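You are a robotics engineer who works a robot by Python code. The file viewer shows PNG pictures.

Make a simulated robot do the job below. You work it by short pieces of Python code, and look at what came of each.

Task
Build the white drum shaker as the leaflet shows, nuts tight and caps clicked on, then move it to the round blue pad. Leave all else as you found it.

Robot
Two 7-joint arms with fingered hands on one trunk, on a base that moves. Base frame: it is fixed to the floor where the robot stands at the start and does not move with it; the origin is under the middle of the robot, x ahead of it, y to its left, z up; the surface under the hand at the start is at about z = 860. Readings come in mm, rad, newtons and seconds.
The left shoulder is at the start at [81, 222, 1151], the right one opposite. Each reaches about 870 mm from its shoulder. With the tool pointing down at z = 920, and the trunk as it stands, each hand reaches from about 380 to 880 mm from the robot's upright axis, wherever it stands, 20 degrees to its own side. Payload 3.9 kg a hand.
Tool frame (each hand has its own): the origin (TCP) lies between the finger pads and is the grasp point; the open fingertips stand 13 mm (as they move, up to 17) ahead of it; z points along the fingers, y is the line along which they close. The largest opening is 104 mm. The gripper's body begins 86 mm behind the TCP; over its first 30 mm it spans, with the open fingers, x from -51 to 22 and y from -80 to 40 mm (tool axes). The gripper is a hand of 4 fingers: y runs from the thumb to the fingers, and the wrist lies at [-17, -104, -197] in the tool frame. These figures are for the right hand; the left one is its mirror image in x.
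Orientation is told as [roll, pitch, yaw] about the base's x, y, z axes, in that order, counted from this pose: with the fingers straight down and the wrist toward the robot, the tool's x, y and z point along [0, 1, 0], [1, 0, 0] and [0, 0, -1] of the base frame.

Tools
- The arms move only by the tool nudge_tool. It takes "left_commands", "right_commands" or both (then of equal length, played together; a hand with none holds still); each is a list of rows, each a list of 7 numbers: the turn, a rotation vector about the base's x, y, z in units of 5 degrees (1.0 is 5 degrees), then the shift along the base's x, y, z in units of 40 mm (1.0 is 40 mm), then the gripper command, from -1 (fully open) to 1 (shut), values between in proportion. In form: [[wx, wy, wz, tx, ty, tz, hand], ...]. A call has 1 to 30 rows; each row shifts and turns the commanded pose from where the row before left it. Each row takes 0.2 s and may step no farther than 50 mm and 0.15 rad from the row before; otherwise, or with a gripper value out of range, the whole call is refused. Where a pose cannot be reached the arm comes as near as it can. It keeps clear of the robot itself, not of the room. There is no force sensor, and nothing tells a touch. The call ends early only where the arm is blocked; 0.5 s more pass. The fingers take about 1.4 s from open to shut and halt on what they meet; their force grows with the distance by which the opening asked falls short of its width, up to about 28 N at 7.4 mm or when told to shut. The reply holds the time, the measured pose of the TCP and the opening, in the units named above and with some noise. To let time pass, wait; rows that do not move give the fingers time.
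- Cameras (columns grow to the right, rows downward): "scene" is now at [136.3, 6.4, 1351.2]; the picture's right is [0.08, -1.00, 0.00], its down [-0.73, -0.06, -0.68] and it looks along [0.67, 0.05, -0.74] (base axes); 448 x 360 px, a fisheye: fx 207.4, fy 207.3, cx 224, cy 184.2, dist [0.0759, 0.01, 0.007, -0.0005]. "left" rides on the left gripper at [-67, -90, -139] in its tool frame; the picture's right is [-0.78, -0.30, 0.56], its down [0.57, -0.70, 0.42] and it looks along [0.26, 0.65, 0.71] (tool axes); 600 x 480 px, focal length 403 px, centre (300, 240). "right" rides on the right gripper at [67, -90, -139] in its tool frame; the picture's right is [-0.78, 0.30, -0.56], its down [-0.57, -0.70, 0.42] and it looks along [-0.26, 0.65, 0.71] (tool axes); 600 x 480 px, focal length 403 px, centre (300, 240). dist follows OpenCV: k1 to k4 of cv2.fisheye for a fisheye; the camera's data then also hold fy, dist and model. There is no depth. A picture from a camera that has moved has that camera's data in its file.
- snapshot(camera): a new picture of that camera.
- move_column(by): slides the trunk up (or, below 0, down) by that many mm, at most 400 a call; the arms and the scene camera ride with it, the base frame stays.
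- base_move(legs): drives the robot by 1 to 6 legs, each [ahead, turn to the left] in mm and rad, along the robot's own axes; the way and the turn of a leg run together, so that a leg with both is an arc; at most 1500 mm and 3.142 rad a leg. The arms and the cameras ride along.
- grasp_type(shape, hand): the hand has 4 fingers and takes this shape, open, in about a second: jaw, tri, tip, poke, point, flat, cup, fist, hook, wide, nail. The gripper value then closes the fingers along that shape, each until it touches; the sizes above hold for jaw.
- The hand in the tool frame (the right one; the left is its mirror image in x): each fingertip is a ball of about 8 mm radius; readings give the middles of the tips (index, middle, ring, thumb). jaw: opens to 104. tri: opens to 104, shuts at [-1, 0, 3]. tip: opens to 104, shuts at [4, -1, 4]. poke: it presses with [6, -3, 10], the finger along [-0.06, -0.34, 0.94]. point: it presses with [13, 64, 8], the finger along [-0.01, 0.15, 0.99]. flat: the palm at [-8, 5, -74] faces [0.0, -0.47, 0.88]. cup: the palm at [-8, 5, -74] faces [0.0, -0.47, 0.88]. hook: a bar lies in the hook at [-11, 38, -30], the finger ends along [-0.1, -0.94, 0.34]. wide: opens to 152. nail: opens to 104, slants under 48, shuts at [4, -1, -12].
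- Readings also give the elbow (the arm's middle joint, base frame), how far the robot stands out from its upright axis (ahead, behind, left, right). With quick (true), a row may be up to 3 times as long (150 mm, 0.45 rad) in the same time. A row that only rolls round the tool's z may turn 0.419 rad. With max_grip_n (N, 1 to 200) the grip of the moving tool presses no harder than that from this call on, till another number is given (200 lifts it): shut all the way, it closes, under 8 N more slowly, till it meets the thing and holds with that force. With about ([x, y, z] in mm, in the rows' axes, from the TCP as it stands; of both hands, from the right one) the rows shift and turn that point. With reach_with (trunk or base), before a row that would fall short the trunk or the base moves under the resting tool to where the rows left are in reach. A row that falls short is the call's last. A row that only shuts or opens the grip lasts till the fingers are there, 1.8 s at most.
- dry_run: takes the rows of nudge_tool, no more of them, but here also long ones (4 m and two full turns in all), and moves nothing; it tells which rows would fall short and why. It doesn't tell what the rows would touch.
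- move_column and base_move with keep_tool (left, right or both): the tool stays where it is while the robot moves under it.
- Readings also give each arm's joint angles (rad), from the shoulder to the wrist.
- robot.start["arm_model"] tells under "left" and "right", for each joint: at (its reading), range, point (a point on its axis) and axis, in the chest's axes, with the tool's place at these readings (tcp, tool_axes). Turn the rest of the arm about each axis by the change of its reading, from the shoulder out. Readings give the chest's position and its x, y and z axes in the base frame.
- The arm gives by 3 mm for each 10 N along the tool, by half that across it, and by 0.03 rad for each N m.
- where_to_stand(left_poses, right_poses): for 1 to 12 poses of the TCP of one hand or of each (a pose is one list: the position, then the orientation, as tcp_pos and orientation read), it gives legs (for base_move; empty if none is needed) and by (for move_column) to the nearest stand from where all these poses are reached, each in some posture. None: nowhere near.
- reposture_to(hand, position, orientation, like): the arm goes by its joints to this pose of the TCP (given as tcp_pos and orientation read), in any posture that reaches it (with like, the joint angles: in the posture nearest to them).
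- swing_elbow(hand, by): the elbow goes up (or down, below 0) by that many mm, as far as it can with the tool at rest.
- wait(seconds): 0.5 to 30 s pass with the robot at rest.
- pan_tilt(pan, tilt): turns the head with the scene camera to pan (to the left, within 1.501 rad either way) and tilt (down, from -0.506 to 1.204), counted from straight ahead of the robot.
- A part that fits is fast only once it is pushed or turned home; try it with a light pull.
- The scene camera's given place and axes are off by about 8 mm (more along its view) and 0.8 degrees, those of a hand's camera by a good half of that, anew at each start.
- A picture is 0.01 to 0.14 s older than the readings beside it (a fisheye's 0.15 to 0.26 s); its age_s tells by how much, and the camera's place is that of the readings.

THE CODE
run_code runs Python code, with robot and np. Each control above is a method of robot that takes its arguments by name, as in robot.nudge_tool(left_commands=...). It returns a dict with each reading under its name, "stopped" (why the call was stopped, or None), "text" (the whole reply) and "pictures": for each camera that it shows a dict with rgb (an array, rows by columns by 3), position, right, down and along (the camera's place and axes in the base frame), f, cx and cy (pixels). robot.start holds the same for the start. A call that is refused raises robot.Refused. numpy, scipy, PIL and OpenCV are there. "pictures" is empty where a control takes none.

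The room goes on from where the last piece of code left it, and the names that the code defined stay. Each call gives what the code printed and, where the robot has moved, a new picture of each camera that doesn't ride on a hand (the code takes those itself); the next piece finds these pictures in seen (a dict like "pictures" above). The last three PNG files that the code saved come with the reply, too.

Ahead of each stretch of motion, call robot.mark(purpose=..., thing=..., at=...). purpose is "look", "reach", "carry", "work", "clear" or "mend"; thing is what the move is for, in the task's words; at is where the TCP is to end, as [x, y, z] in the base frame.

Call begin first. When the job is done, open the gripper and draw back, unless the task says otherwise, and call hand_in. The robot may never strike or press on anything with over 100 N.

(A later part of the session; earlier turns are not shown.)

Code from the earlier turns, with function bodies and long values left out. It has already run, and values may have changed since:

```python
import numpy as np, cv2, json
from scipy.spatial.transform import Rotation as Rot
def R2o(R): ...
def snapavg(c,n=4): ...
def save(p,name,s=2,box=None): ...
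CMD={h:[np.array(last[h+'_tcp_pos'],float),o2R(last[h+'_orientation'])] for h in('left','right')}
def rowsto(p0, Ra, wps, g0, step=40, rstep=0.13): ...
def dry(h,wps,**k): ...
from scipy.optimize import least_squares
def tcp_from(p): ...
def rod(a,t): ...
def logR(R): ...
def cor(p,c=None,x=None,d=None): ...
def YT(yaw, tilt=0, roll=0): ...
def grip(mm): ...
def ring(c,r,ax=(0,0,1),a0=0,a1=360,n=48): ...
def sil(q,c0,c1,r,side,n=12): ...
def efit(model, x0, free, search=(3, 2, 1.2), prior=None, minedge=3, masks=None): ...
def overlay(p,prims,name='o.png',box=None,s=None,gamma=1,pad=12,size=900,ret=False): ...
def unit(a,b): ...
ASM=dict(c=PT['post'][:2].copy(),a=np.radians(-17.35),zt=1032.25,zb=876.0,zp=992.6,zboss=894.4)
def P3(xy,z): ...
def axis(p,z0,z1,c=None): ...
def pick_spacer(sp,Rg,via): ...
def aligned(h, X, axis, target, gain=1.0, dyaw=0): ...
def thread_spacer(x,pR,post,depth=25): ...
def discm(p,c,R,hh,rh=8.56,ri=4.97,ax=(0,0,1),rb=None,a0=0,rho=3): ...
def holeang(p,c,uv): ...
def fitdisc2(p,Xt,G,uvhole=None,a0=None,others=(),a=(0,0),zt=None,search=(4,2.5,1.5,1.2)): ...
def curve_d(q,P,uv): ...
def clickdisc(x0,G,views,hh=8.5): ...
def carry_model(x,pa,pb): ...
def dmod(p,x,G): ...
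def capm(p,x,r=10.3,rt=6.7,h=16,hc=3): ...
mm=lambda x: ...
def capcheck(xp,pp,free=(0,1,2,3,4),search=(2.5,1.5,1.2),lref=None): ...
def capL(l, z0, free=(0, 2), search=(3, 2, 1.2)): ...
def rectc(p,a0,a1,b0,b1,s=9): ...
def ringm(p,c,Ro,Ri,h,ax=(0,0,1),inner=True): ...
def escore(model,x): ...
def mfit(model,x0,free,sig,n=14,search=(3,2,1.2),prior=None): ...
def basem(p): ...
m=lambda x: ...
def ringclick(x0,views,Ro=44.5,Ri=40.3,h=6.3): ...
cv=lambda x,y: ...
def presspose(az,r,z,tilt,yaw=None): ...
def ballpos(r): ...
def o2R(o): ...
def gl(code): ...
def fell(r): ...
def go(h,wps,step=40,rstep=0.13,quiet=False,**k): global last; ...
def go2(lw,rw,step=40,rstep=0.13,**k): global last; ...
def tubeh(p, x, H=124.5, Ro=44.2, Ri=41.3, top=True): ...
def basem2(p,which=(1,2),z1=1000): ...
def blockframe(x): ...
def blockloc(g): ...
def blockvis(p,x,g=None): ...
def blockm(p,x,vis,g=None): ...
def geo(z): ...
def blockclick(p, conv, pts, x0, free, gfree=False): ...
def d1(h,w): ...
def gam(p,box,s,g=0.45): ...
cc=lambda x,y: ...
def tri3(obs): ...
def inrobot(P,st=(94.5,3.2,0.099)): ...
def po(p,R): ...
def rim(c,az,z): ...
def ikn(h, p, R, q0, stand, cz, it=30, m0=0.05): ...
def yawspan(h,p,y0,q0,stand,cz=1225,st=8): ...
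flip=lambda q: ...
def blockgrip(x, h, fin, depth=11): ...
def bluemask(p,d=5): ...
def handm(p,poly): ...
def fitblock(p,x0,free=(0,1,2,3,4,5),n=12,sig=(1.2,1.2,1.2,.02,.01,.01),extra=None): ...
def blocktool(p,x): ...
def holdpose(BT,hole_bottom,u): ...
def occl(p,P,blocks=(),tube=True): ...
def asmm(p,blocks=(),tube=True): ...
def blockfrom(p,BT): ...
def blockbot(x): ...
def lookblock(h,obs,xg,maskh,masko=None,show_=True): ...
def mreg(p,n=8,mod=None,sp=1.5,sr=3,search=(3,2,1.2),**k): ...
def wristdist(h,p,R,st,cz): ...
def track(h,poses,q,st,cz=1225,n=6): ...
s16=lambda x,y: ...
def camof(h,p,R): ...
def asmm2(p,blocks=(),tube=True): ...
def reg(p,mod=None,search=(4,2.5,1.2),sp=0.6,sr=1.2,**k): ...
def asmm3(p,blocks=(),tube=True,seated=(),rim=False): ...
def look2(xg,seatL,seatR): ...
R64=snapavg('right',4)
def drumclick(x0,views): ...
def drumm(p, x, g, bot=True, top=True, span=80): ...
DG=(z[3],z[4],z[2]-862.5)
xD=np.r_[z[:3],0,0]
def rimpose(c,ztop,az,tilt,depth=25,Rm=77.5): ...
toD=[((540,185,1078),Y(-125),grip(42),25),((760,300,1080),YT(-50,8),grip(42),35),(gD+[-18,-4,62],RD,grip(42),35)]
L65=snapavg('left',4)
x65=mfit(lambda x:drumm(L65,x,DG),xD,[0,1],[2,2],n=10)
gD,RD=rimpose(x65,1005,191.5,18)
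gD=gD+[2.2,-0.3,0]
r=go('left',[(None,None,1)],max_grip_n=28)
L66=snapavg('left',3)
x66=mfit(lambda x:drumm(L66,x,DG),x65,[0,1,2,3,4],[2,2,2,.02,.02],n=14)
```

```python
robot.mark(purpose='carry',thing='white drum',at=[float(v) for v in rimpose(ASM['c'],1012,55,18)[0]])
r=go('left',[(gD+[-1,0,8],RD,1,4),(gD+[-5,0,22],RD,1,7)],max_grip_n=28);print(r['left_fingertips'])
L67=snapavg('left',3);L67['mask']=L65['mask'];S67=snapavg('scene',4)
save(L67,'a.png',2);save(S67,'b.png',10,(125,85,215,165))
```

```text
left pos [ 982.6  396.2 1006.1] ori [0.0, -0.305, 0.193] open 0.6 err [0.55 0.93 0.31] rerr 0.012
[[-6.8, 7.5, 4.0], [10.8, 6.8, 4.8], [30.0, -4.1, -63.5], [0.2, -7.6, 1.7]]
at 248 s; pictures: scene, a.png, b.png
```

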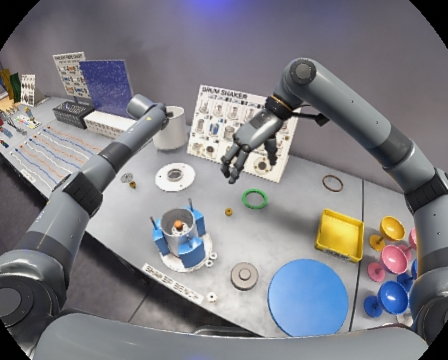

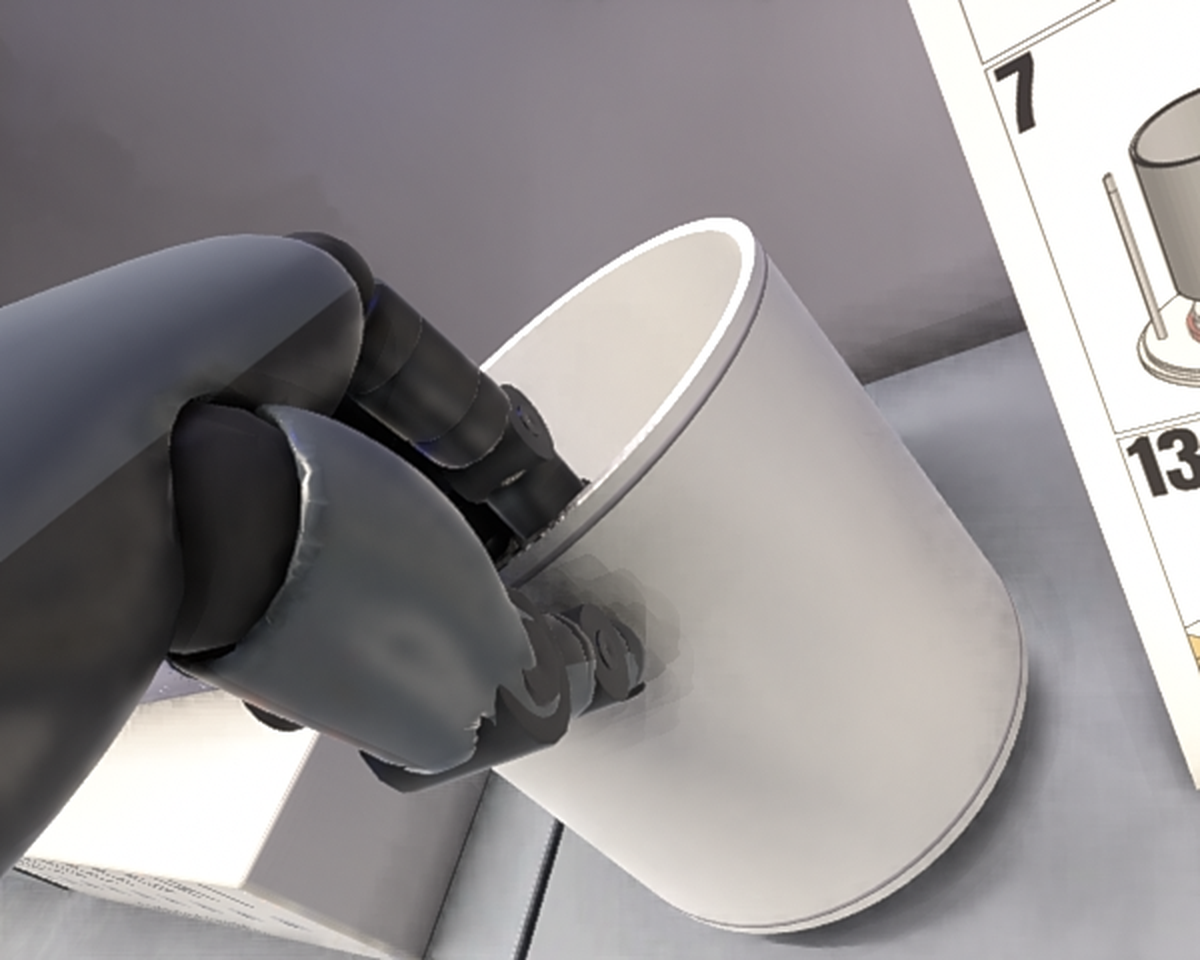

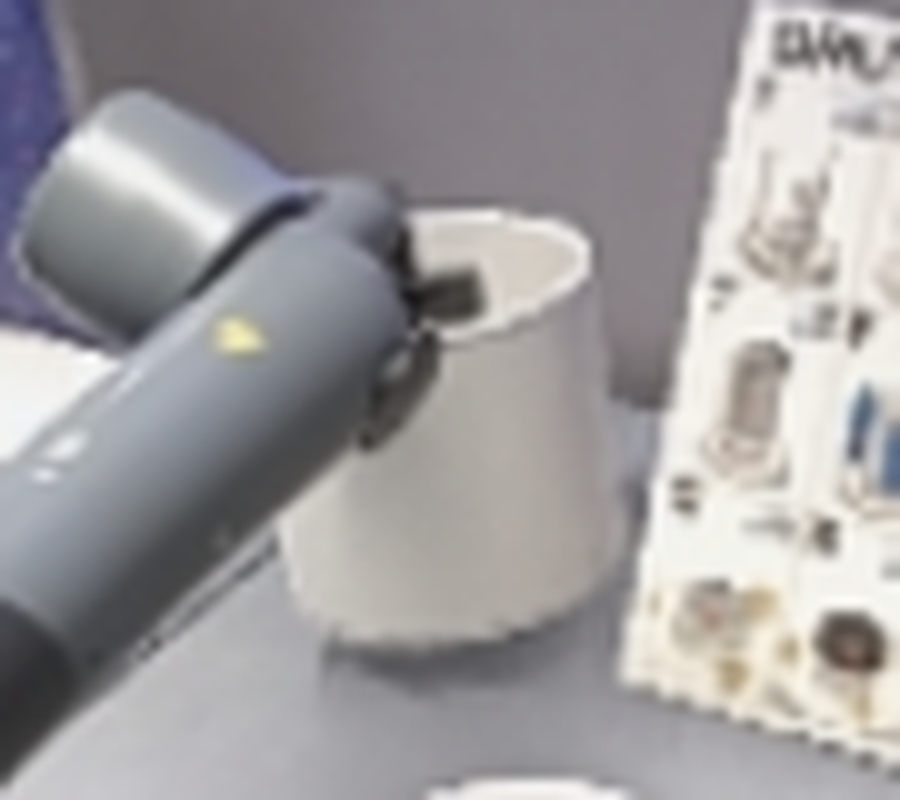

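```python
def drumclick2(x0,views,g=None):
    g=g or DG
    def f(x):
        a=unit(x[3],x[4]);t=np.array(x[:3]);b=t-g[2]*a;r=[]
        for p,conv,d in views:
            q=cor(p);C=dict(ot=ring(t,g[0],a,n=1440)[0],it=ring(t,g[1],a,n=1440)[0],ob=ring(b,g[0],a,n=1440)[0],s=np.vstack([sil(q,b,t,g[0],s,600)[0] for s in(1,-1)]))
            for k,L in d.items():r+=[curve_d(q,C[k],conv(*xy)) for xy in L]
        return np.array(r)
    s=least_squares(f,x0,x_scale=[1,1,1,.01,.01]);x=s.x;print('rms %.2f'%np.sqrt(np.mean(s.fun**2)),x[:3],np.degrees(np.arctan(x[3:])));return x
s2=lambda x,y:(x/2,y/2)
x67=drumclick2(np.r_[1065,412,1018,0.1,0.02],[(L67,s2,dict(ot=[(485,365),(590,278),(720,217),(756,260),(715,365),(620,478)],it=[(720,231),(741,262),(690,380)],ob=[(1028,665),(1000,770),(900,885),(780,935),(700,920)],s=[(860,385),(1000,585),(500,768),(660,893)]))])
x67=efit(lambda x:drumm(L67,x,DG),x67,[0,1,2,3,4],search=(1.5,1.2))
def drumrep(x):
    a=unit(x[3],x[4]);b=x[:3]-DG[2]*a;tl=np.degrees(np.arccos(a[2]));print('top',x[:3],'bottom',b,'tilt %.2f toward az %.0f'%(tl,np.degrees(np.arctan2(a[1],a[0]))),'lowest %.1f'%(b[2]-DG[0]*np.sin(np.radians(tl))));return b,a
drumrep(x67)
def drumtool(p,x):
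    t,R=tcp_from(p);return R.T@(x[:3]-t),R.T@unit(x[3],x[4])
print(drumtool(L67,x67),drumtool(L66,x66))
overlay(L67,drumm(L67,x67,DG),'a.png',box=(200,80,560,480),s=2);overlay(S67,drumm(S67,x67,DG),'b.png')
```

```text
rms 2.55 [1058.35  414.12 1020.14] [6.22 1.35]
  fit n 97 inl 81 med 0.19
top [1058.19  414.47 1019.85] bottom [1043.54  410.1   878.24] tilt 6.16 toward az 17 lowest 869.7
(array([ 2.65, 78.43, 11.  ]), array([ 0.01,  0.4 , -0.92])) (array([ 1.07, 80.72,  4.44]), array([ 0.01,  0.28, -0.96]))
a.png (200, 80, 560, 480) 2
b.png (136, 94, 199, 161) 13
at 248 s; pictures: a.png, b.png
```

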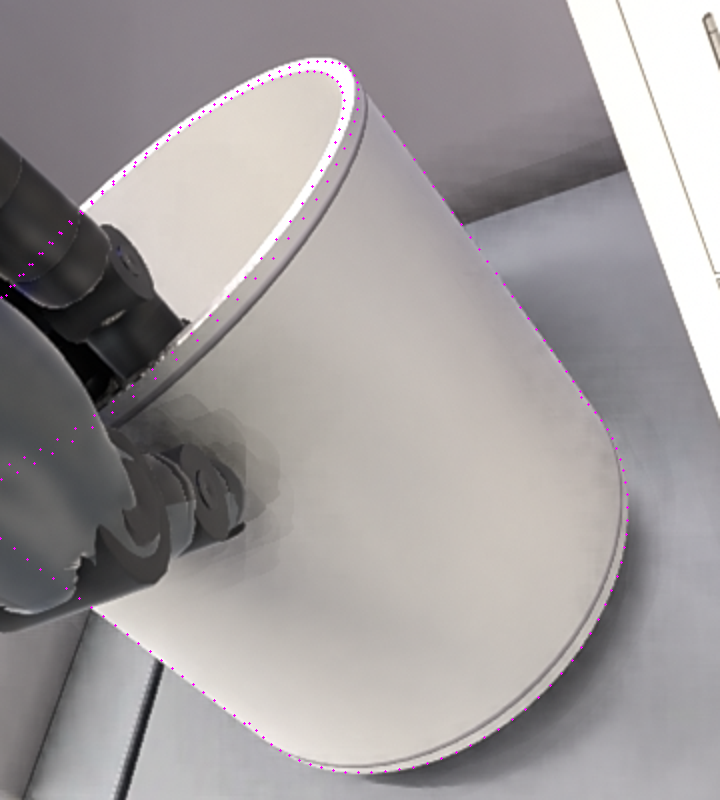

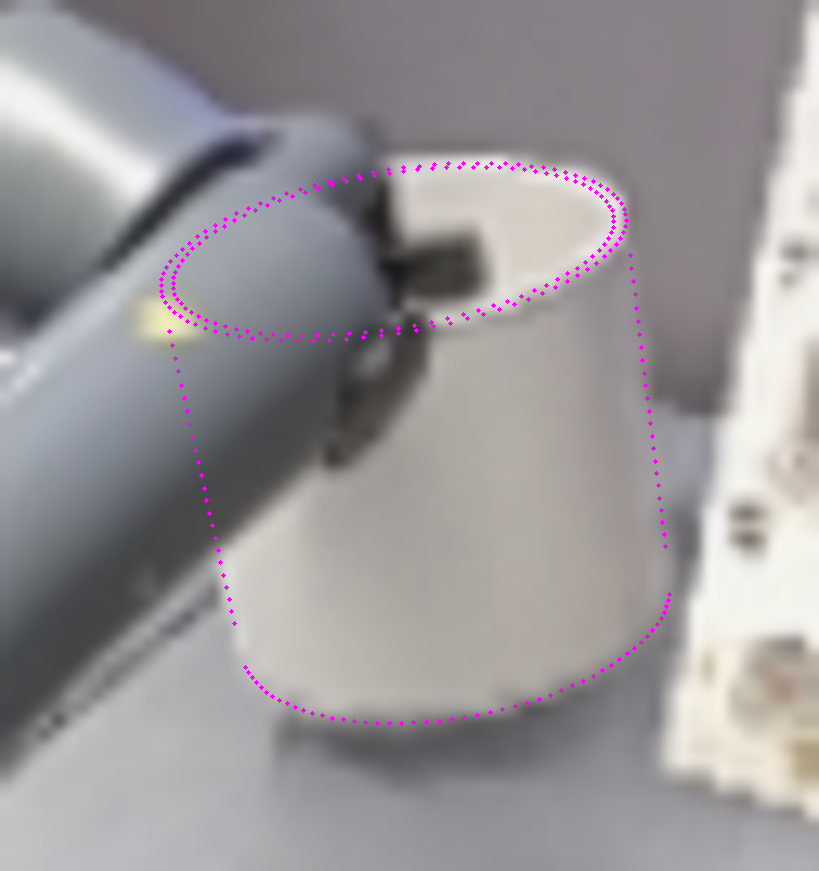

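```python
DT=drumtool(L67,x67)
a67=unit(x67[3],x67[4]);pD,RD2=aligned('left',x67[:3],a67,x67[:3],gain=1.22)
off=CMD['left'][1].T@(x67[:3]-CMD['left'][0]);print(off,np.degrees(R2o(RD2)))
def drumpose(c,dyaw,Rb=None):
    R=rod([0,0,1],np.radians(dyaw))@(RD2 if Rb is None else Rb);return np.array(c,float)-R@off,R
from scipy.interpolate import CubicSpline
K=np.array([[*x67[:3],0],[1030,420,1065,-2],[940,425,1135,-18],[780,370,1186,-62],[620,250,1190,-115],[*ASM['c'],1188,-135]])
dd=np.r_[0,np.cumsum(np.linalg.norm(np.diff(K[:,:3],axis=0),axis=1))];cs=CubicSpline(dd,K,bc_type='natural')
n=28;u=np.linspace(0,1,n+1)[1:];u=0.35*u+0.65*(0.5-0.5*np.cos(np.pi*u));W=cs(u*dd[-1])
rv=logR(RD2@CMD['left'][1].T);R00=CMD['left'][1].copy()
wl=[(*drumpose(w[:3],w[3],Rot.from_rotvec(rv*min(1,(i+1)/5)).as_matrix()@R00),1,50) for i,w in enumerate(W)]
print(np.round(W[::3]),len(rowsto(*CMD['left'],wl,1,50,0.149)[0]))
t=dry('left',wl,step=50,rstep=.149);print(t)
```

```text
[ 3.63 78.94 10.86] [  0.74 -25.47  11.23]
[[1054.  415. 1028.   -0.]
 [1030.  420. 1064.   -2.]
 [ 984.  425. 1109.   -9.]
 [ 912.  421. 1148.  -25.]
 [ 828.  395. 1177.  -47.]
 [ 747.  349. 1190.  -73.]
 [ 676.  296. 1192.  -97.]
 [ 617.  247. 1190. -116.]
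 [ 571.  212. 1189. -128.]
 [ 543.  190. 1188. -135.]] 30
every row is in reach
left fingertips at the last pose, as now bent (base frame): [[571.0, 253.0, 1163.0], [585.0, 243.0, 1163.0], [622.0, 266.0, 1220.0], [584.0, 261.0, 1158.0]]
at 248 s; pictures: scene
```

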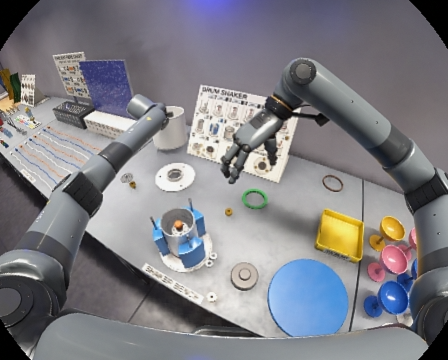

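```python
k=19
r=go('left',wl[:k],step=50,rstep=.149,max_grip_n=28);print(r['left_fingertips'],W[k-1])
L68=snapavg('left',4);L68['mask']=L65['mask'];R68=snapavg('right',4);S68=snapavg('scene',6)
save(L68,'a.png',1.6);save(R68,'b.png',1.6)
```

```text
left pos [ 666.7  372.9 1167.2] ori [0.015, -0.44, -1.506] open 0.7 err [-0.36  1.83 -0.28] rerr 0.005
[[-6.8, 7.5, 4.0], [11.0, 6.6, 3.0], [30.0, -4.1, -63.5], [-1.2, -8.1, 1.8]] [ 675.98  295.58 1191.66  -97.33]
at 254 s; pictures: scene, a.png, b.png
```

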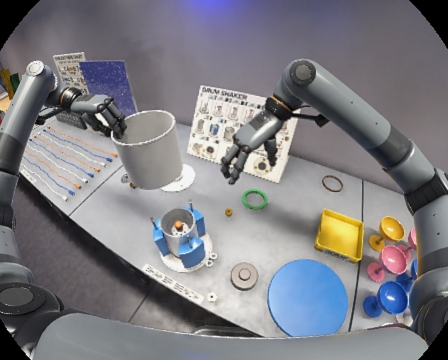

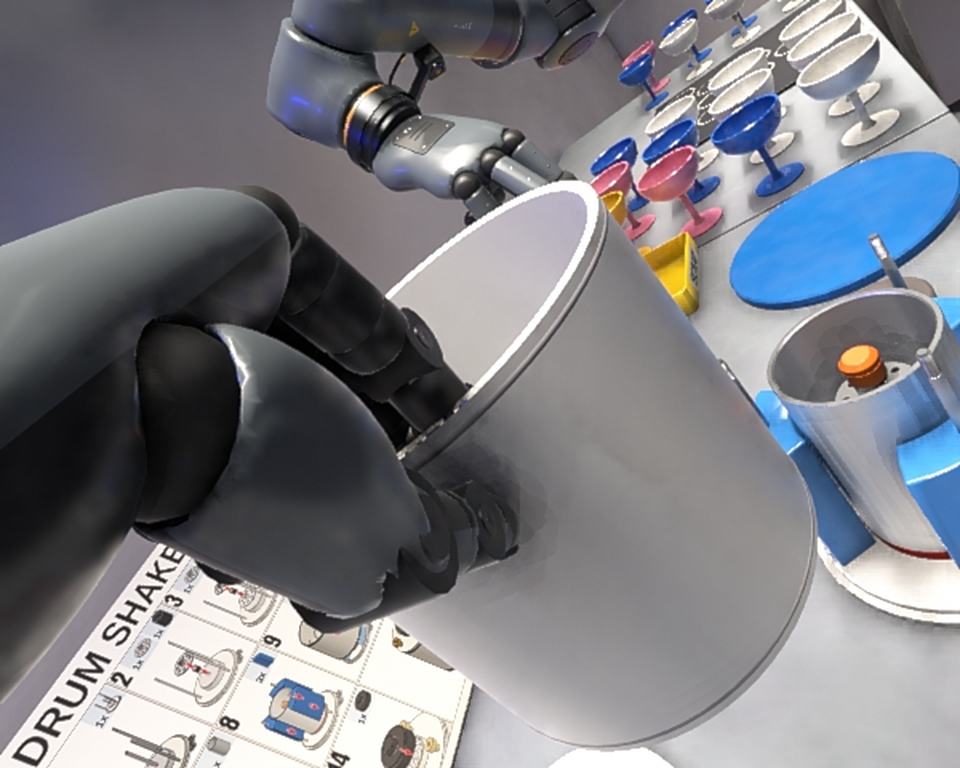

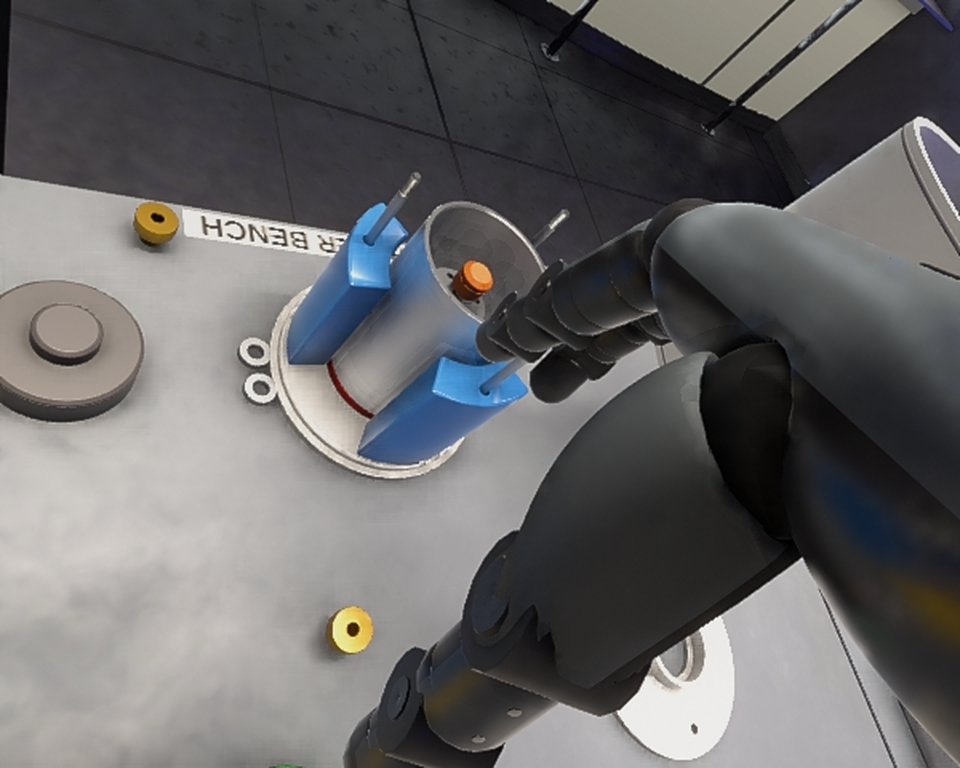

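```python
x68=drumclick2(np.r_[676,296,1191,0,0],[(L68,s16,dict(ot=[(388,292),(470,226),(570,181),(600,212),(570,295),(480,390)],it=[(570,192),(587,214),(545,305)],ob=[(818,525),(795,620),(710,715),(620,746),(545,730)],s=[(690,318),(790,455),(385,620),(520,712)]))])
mreg(S68,mod=asmm3,seated=[0,1,2],search=(2,1.5,1),n=4,sp=1.2,sr=2)
handm(S68,[[(100,100),(130,100),(130,140),(100,140)]]);S68['mask']=S68['mask'][:360,:448]
def efitm(p):
    if 'mask' in p and p['mask'].shape!=(480,600):
        m=np.zeros((480,600),bool);m[:360,:448]=p['mask'];p['mask']=m
efitm(S68)
z=efit(lambda z:drumm(L68,z,z[5:])+drumm(S68,z,z[5:]),np.r_[x68,DG],list(range(8)),search=(2.5,1.5,1.2),prior=lambda z:np.array([(z[5]-79.8)/0.15,(z[6]-75.7)/.3,(z[7]-143)/2]));print(z[5:]);drumrep(z[:5])
overlay(L68,drumm(L68,z,z[5:]),'a.png',box=(200,80,560,480),s=3);overlay(S68,drumm(S68,z,z[5:])+asmm3(S68,seated=[0,1,2]),'b.png')
```

```text
rms 1.51 [ 678.23  296.85 1190.98] [-0.12  1.61]
  mreg scene [9347, 9347, 9347, 9347] [-0.33  0.66  0.58 -0.71  0.13  0.01]
  fit n 298 inl 200 med 0.31
[ 79.76  75.53 143.62]
top [ 678.52  296.7  1191.6 ] bottom [ 678.89  293.72 1049.2 ] tilt 1.21 toward az 97 lowest 1047.5
a.png (200, 80, 560, 480) 3
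b.png (98, 98, 224, 283) 4
at 254 s; pictures: a.png, b.png
```

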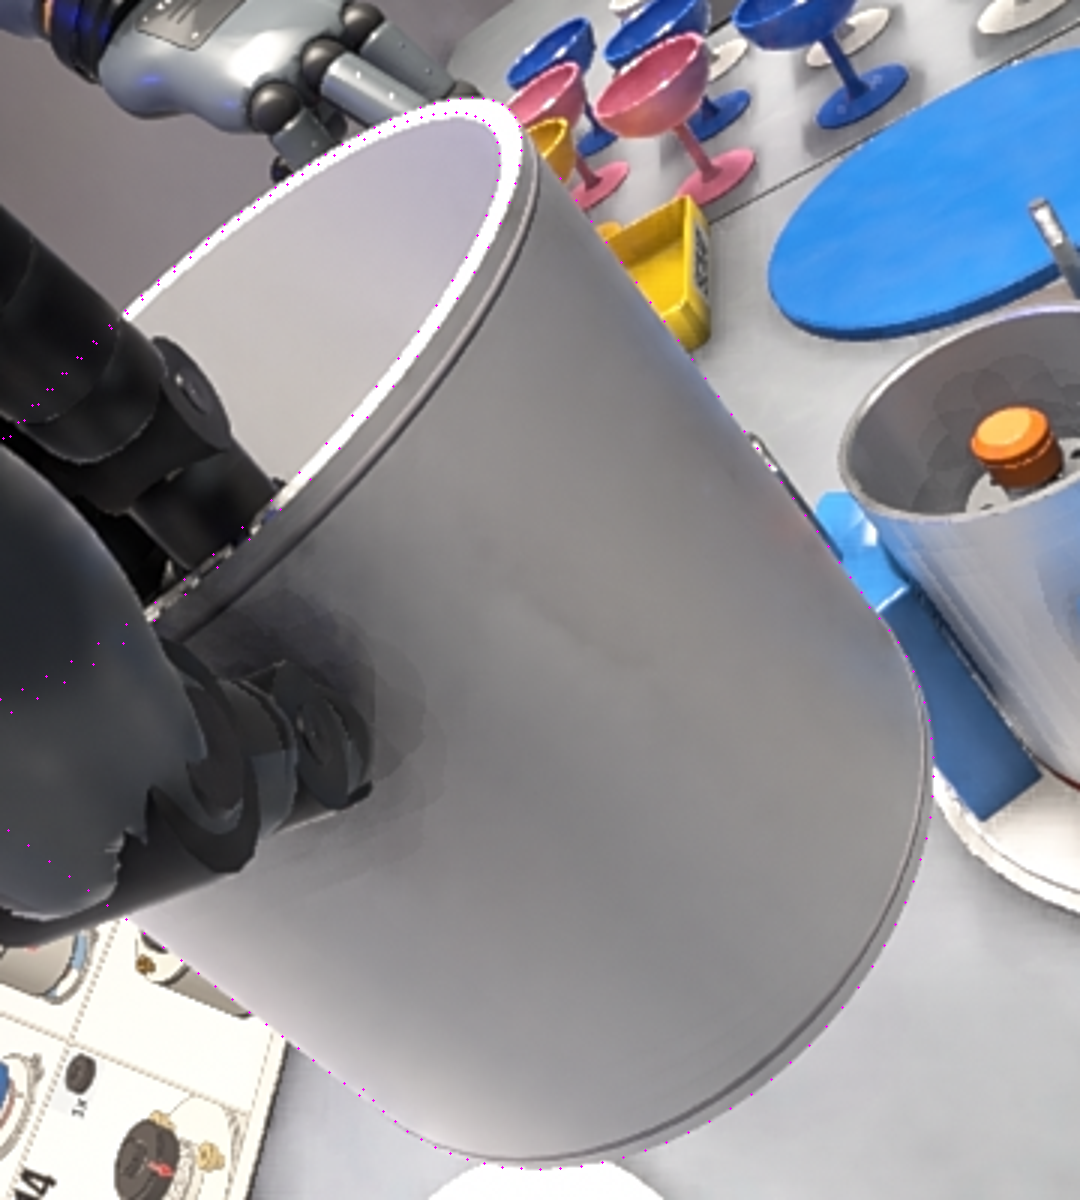

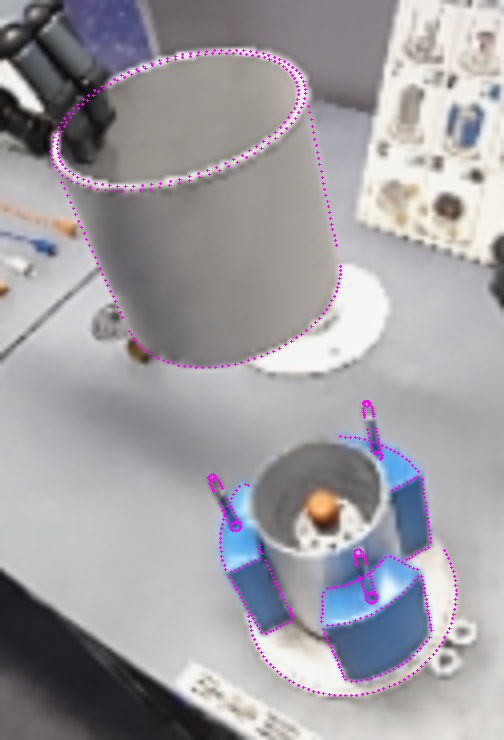

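```python
DG=(79.76,75.53,143.6);x68=z[:5]
a68=unit(x68[3],x68[4]);_,Rl=aligned('left',x68[:3],a68,x68[:3],gain=0.9)
off=CMD['left'][1].T@(x68[:3]-CMD['left'][0]);y0=W[k-1][3]
wl2=[(*drumpose(w[:3]-[0,0,0],w[3]-y0,Rl),1,50) for w in W[k:]]
pT,RT=drumpose(P3(ASM['c'],984+DG[2]),-135-y0,Rl)
r=go('left',wl2+[(pT+[0,0,50],RT,1,12),(pT+[0,0,8],RT,1,14),(pT,RT,1,8)],step=50,rstep=.149,max_grip_n=28);print(r['left_fingertips'])
L69=snapavg('left',4);L69['mask']=L65['mask'];R69=snapavg('right',4);S69=snapavg('scene',6)
save(L69,'a.png',1.6);save(R69,'b.png',1.6)
```

```text
left pos [ 577.7  257.3 1104.5] ori [0.011, -0.425, -2.163] open 0.9 err [-1.48  1.14 -0.41] rerr 0.004
[[-6.8, 7.5, 4.0], [11.2, 5.8, 3.5], [30.0, -4.1, -63.5], [0.1, -8.6, 2.1]]
at 257 s; pictures: scene, a.png, b.png
```

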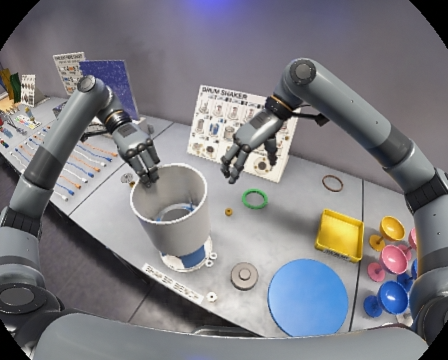

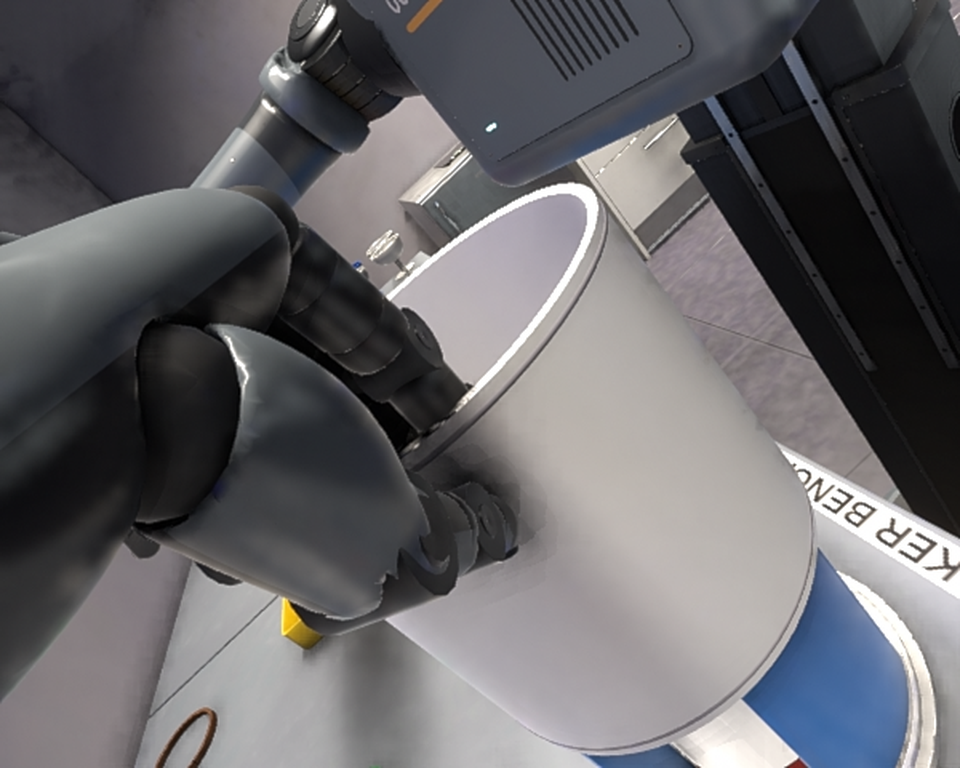

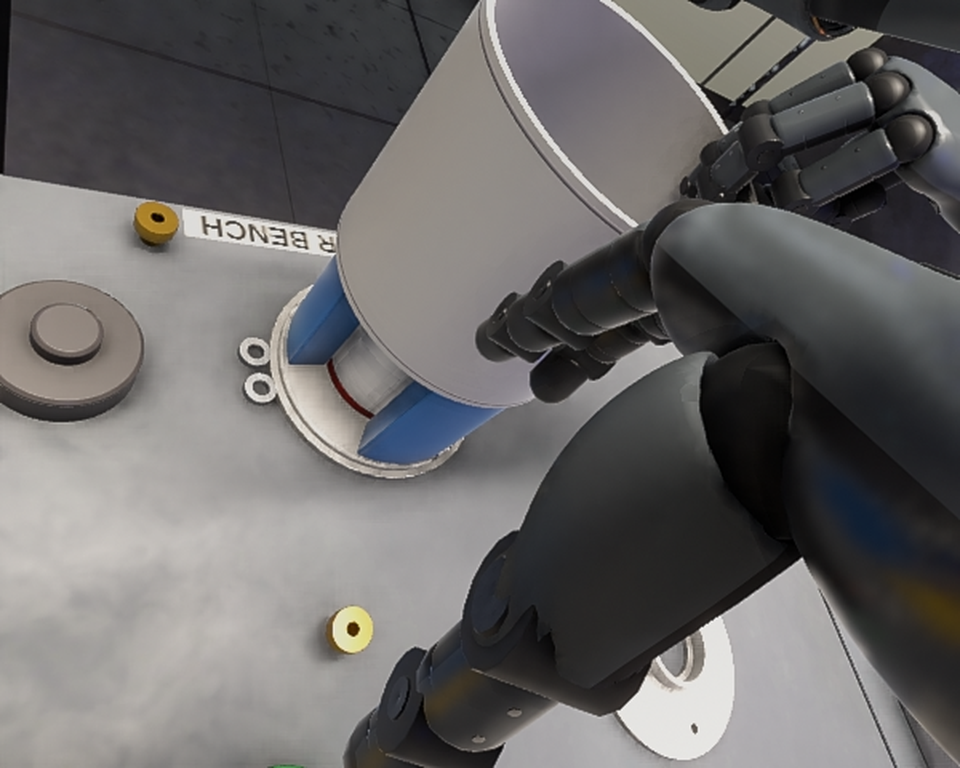

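```python
_occl0=occl
def occl(p,P,blocks=(),tube=True):
    hid=_occl0(p,P,blocks,tube)
    if ASM.get('drum') is not None:
        x=ASM['drum'];a=unit(x[3],x[4]);c=np.array(cor(p)['position']);d=c-P;d=d/np.linalg.norm(d,axis=1)[:,None]
        S=P[:,None,:]+np.arange(0,400,1.5)[None,:,None]*d[:,None,:]-x[:3];h=S@a;r_=np.linalg.norm(S-h[...,None]*a,axis=-1)
        hid|=((r_<DG[0]+2)&(h<2)&(h>-DG[2]-2.5)).any(1)
    return hid
def padmask(p,polys):
    handm(p,polys)
xg=np.r_[ASM['c'],984+DG[2],0,0];ASM['drum']=xg
padmask(R69,[[(295,200),(295,230),(330,230),(330,255),(400,255),(600,255),(600,0),(440,60),(420,120),(340,160)]])
padmask(S69,[[(120,130),(165,130),(165,192),(140,192)]])
R69['dp']=R64['dp'].copy();S69['dp']=S68['dp'].copy()
reg(R69,mod=asmm3,seated=[1,2],sp=1.2,sr=2,search=(2,1.2));reg(S69,mod=asmm3,seated=[2],sp=1.2,sr=2,search=(1.5,1));mreg(L69,mod=asmm3,seated=[0,1],sp=1.2,sr=2,n=4)
def fitdrum(ps,xg,n=10): 
    x=mfit(lambda x:sum([drumm(p,x,DG) for p in ps],[]),xg,[0,1,2,3,4],[1.5,1.5,1.5,.01,.01],n=n);drumrep(x);return x
x69=fitdrum([R69,L69,S69],xg,16);fitdrum([R69,S69],x69,4);print(ASM['c'])
overlay(R69,drumm(R69,x69,DG)+asmm3(R69,seated=[1,2]),'a.png',box=(150,0,480,310),s=3);overlay(L69,drumm(L69,x69,DG)+asmm3(L69,seated=[0,1]),'b.png',box=(220,100,600,480),s=3);overlay(S69,drumm(S69,x69,DG)+asmm3(S69,seated=[2]),'c.png')
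```

```text
reg right [-0.49 -0.3   0.57 -0.4   0.51 -0.73] n 167 inl 118
  reg scene [-0.14  0.17  0.01 -0.24 -0.24  0.13] n 102 inl 95
  mreg left [1376, 1376, 1375, 1375] [-0.11  0.76 -0.11 -0.84 -0.16  0.46]
   9917 [ 540.32  188.15 1128.9    -0.      0.01]
   9531 [ 540.29  188.14 1127.61   -0.     -0.01]
   9331 [ 541.79  189.49 1127.3     0.01    0.01]
top [ 540.32  188.15 1128.9 ] bottom [540.49 186.55 985.31] tilt 0.64 toward az 96 lowest 984.4
   7435 [ 539.4   187.74 1127.46   -0.     -0.  ]
   7307 [ 540.85  187.41 1129.54    0.      0.01]
   7295 [ 540.89  187.43 1129.51    0.      0.01]
top [ 539.4   187.74 1127.46] bottom [540.02 187.79 983.86] tilt 0.25 toward az -175 lowest 983.5
[542.59 189.91]
a.png (150, 0, 480, 310) 3
b.png (220, 100, 600, 480) 3
c.png (118, 152, 223, 283) 6
at 257 s; pictures: a.png, b.png, c.png
```

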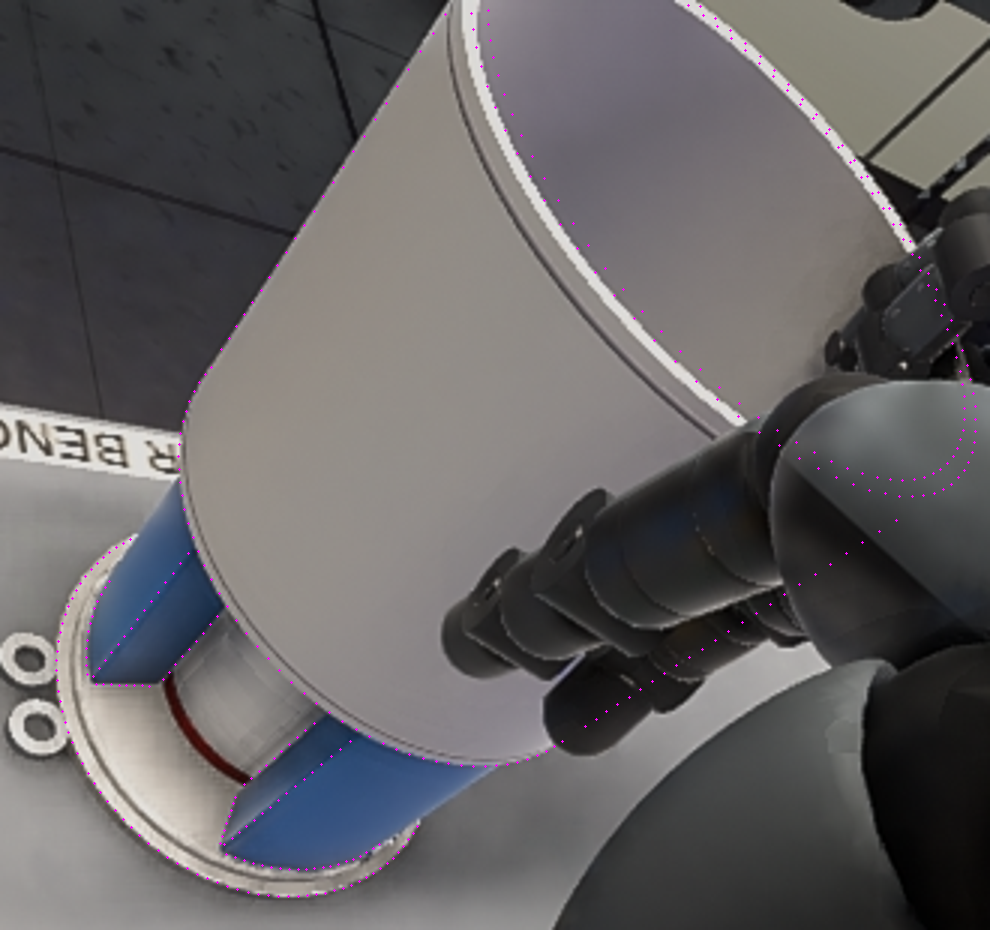

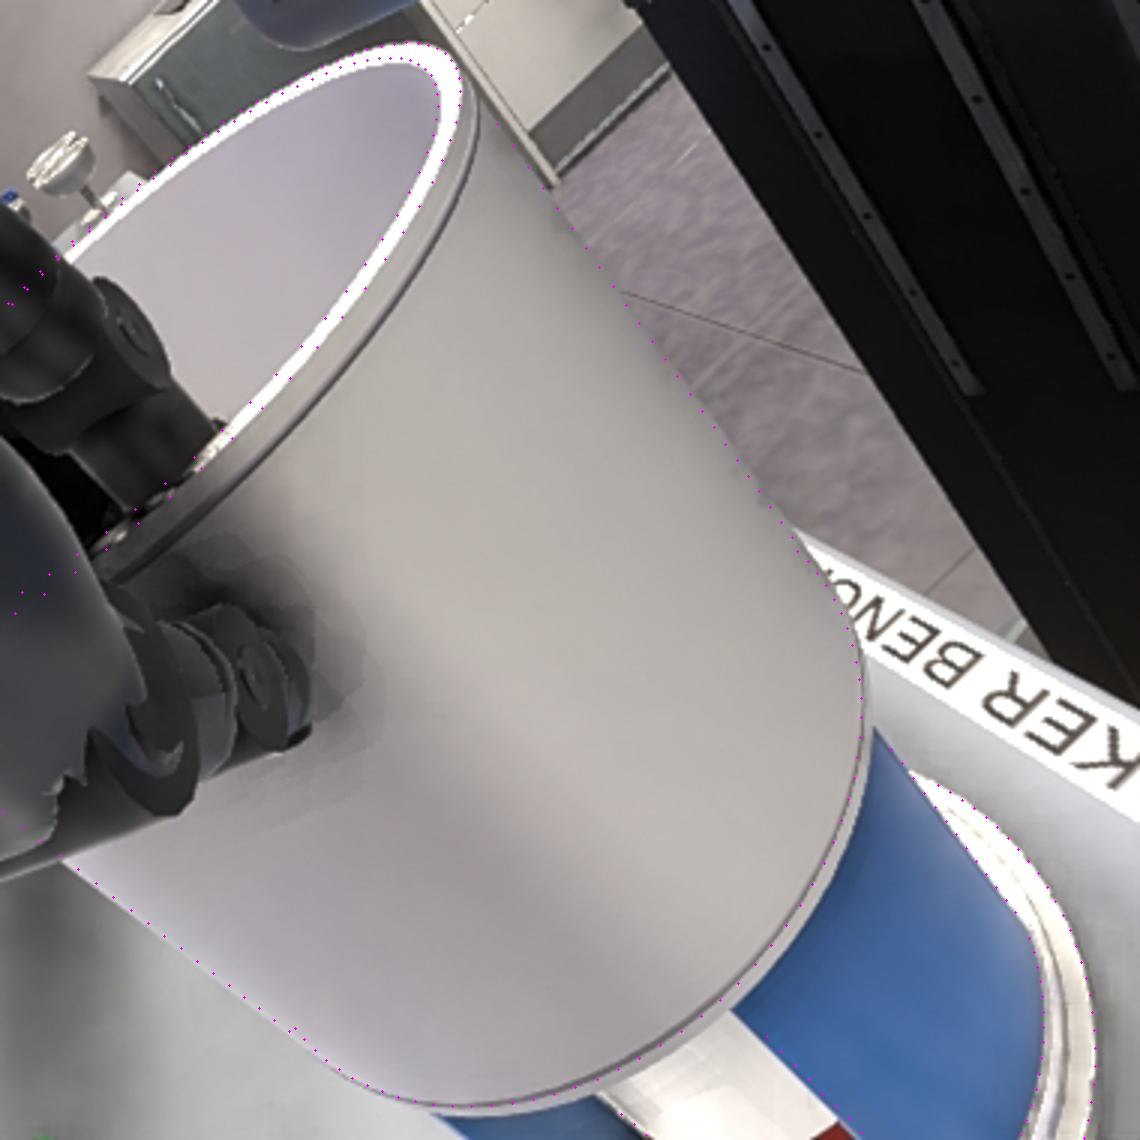

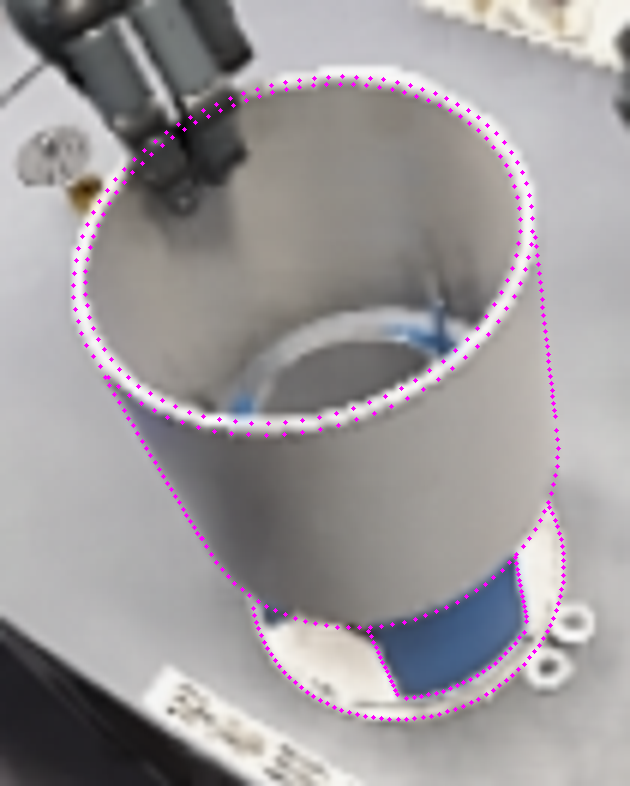

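```python
cR_=lambda x,y:(150+x/3,y/3);cL_=lambda x,y:(220+x/3,100+y/3)
vR=(R69,cR_,dict(ot=[(463,20),(472,100),(520,200),(600,292),(670,362),(735,422),(800,95),(915,250)],it=[(476,20),(486,100),(533,195),(612,285),(790,100),(905,250)],ob=[(181,445),(195,550),(240,628),(330,718),(410,755),(480,766),(540,754)],s=[(450,5),(330,185),(200,385)]))
vL=(L69,cL_,dict(ot=[(65,252),(200,140),(410,42),(460,85),(420,215),(320,350),(230,432)],it=[(410,60),(440,95),(400,222),(300,350)],ob=[(872,700),(860,800),(790,945),(700,1035),(600,1095),(480,1116),(400,1103)],s=[(555,195),(640,320),(800,550),(65,860),(330,1060)]))
x69=drumclick2(xg,[vR,vL]);drumrep(x69)
z=efit(lambda z:drumm(L69,z,z[5:])+drumm(R69,z,z[5:])+drumm(S69,z,z[5:]),np.r_[x69,DG],list(range(8)),search=(1.0,0.9,0.8));print(z[5:])
DGn=tuple(z[5:]);DG=DGn;x69=z[:5];drumrep(x69)
overlay(R69,drumm(R69,x69,DG),'a.png',box=(150,0,480,310),s=3);overlay(L69,drumm(L69,x69,DG),'b.png',box=(220,100,600,480),s=3)
```

```text
rms 1.64 [ 539.57  187.85 1127.37] [-0.49 -0.33]
top [ 539.57  187.85 1127.37] bottom [540.79 188.69 983.78] tilt 0.59 toward az -146 lowest 983.0
  fit n 312 inl 254 med 0.19
[ 79.45  75.22 144.22]
top [ 539.88  188.05 1127.5 ] bottom [540.69 188.92 983.29] tilt 0.47 toward az -133 lowest 982.6
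a.png (150, 0, 480, 310) 3
b.png (220, 100, 600, 480) 3
at 257 s; pictures: a.png, b.png
```

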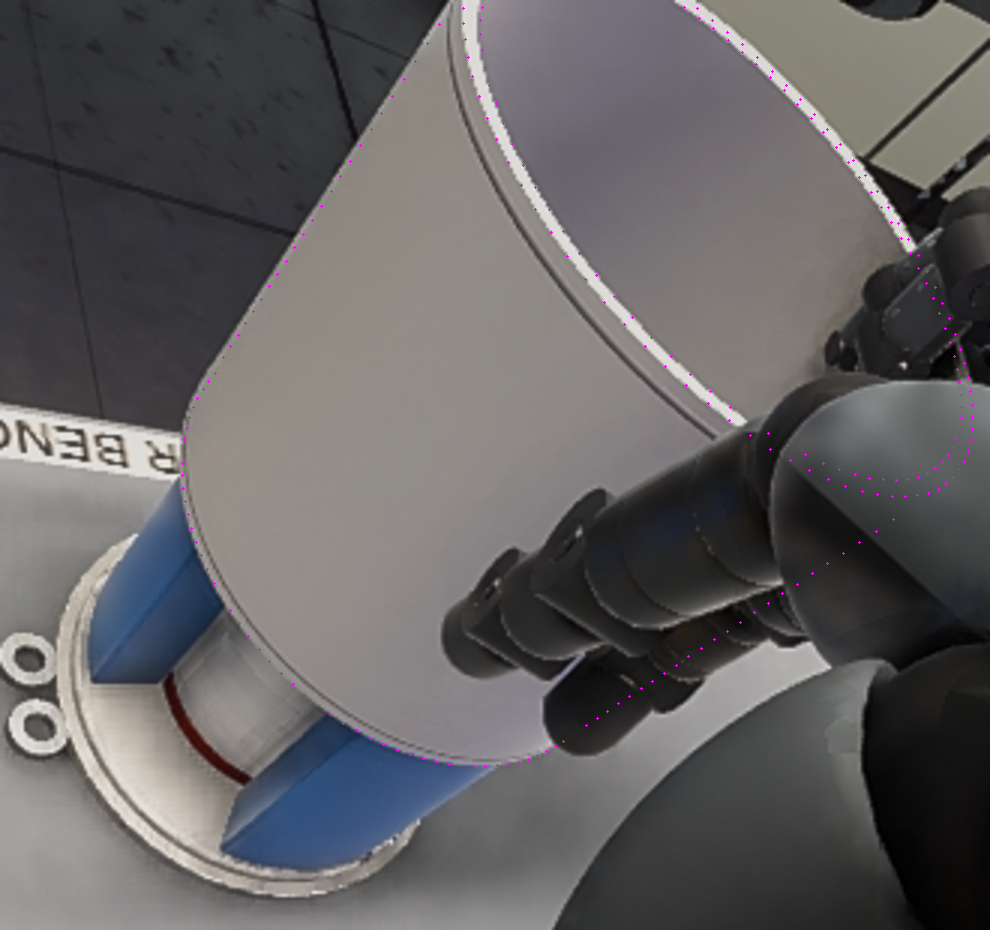

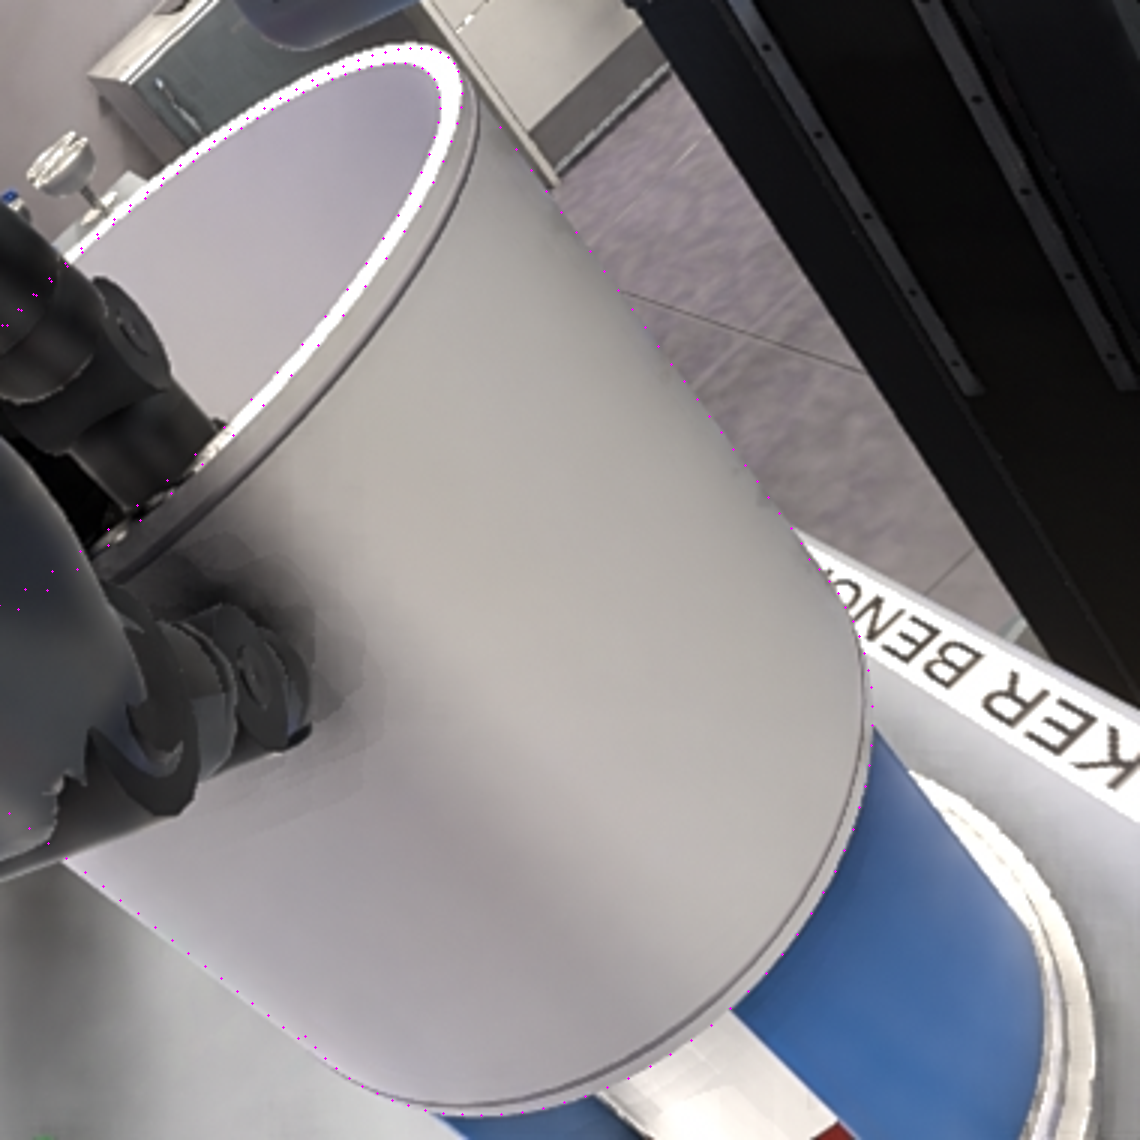

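```python
b,a_=drumrep(x69)
pn,Rn=aligned('left',b,a_,P3(ASM['c'],978),gain=0.9)
pe=pn+[0,0,882-978]
r=go('left',[(pn,Rn,1,3),(pn+[0,0,-12],Rn,1,6),(pe+[0,0,8],Rn,1,16),(pe,Rn,1,8)],max_grip_n=28);print(r['left_fingertips'])
L70=snapavg('left',4);L70['mask']=L65['mask'];R70=snapavg('right',4);S70=snapavg('scene',6)
padmask(R70,[[(295,200),(295,230),(330,230),(330,255),(400,255),(600,255),(600,0),(400,60),(370,130),(340,160)]]);padmask(S70,[[(120,130),(175,130),(175,215),(145,215)]])
R70['dp']=R69['dp'].copy();S70['dp']=S69['dp'].copy()
xg=np.r_[ASM['c'],882+DG[2],0,0]
overlay(R70,drumm(R70,xg,DG)+[(R70,*ring(P3(ASM['c'],868.5),79.73,n=90))],'a.png',box=(150,70,400,310),s=4);overlay(L70,drumm(L70,xg,DG),'b.png',box=(220,100,600,480),s=3);overlay(S70,drumm(S70,xg,DG),'c.png')
```

```text
top [ 539.88  188.05 1127.5 ] bottom [540.69 188.92 983.29] tilt 0.47 toward az -133 lowest 982.6
left pos [ 580.8  258.3 1003.8] ori [0.008, -0.43, -2.161] open 1.0 err [-0.9   0.49  0.74] rerr 0.005
[[-6.8, 7.5, 4.0], [11.2, 5.8, 3.5], [30.0, -4.1, -63.5], [0.1, -8.6, 2.1]]
a.png (150, 70, 400, 310) 4
b.png (220, 100, 600, 480) 3
c.png (132, 181, 223, 282) 8
at 260 s; pictures: scene, a.png, b.png, c.png
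```

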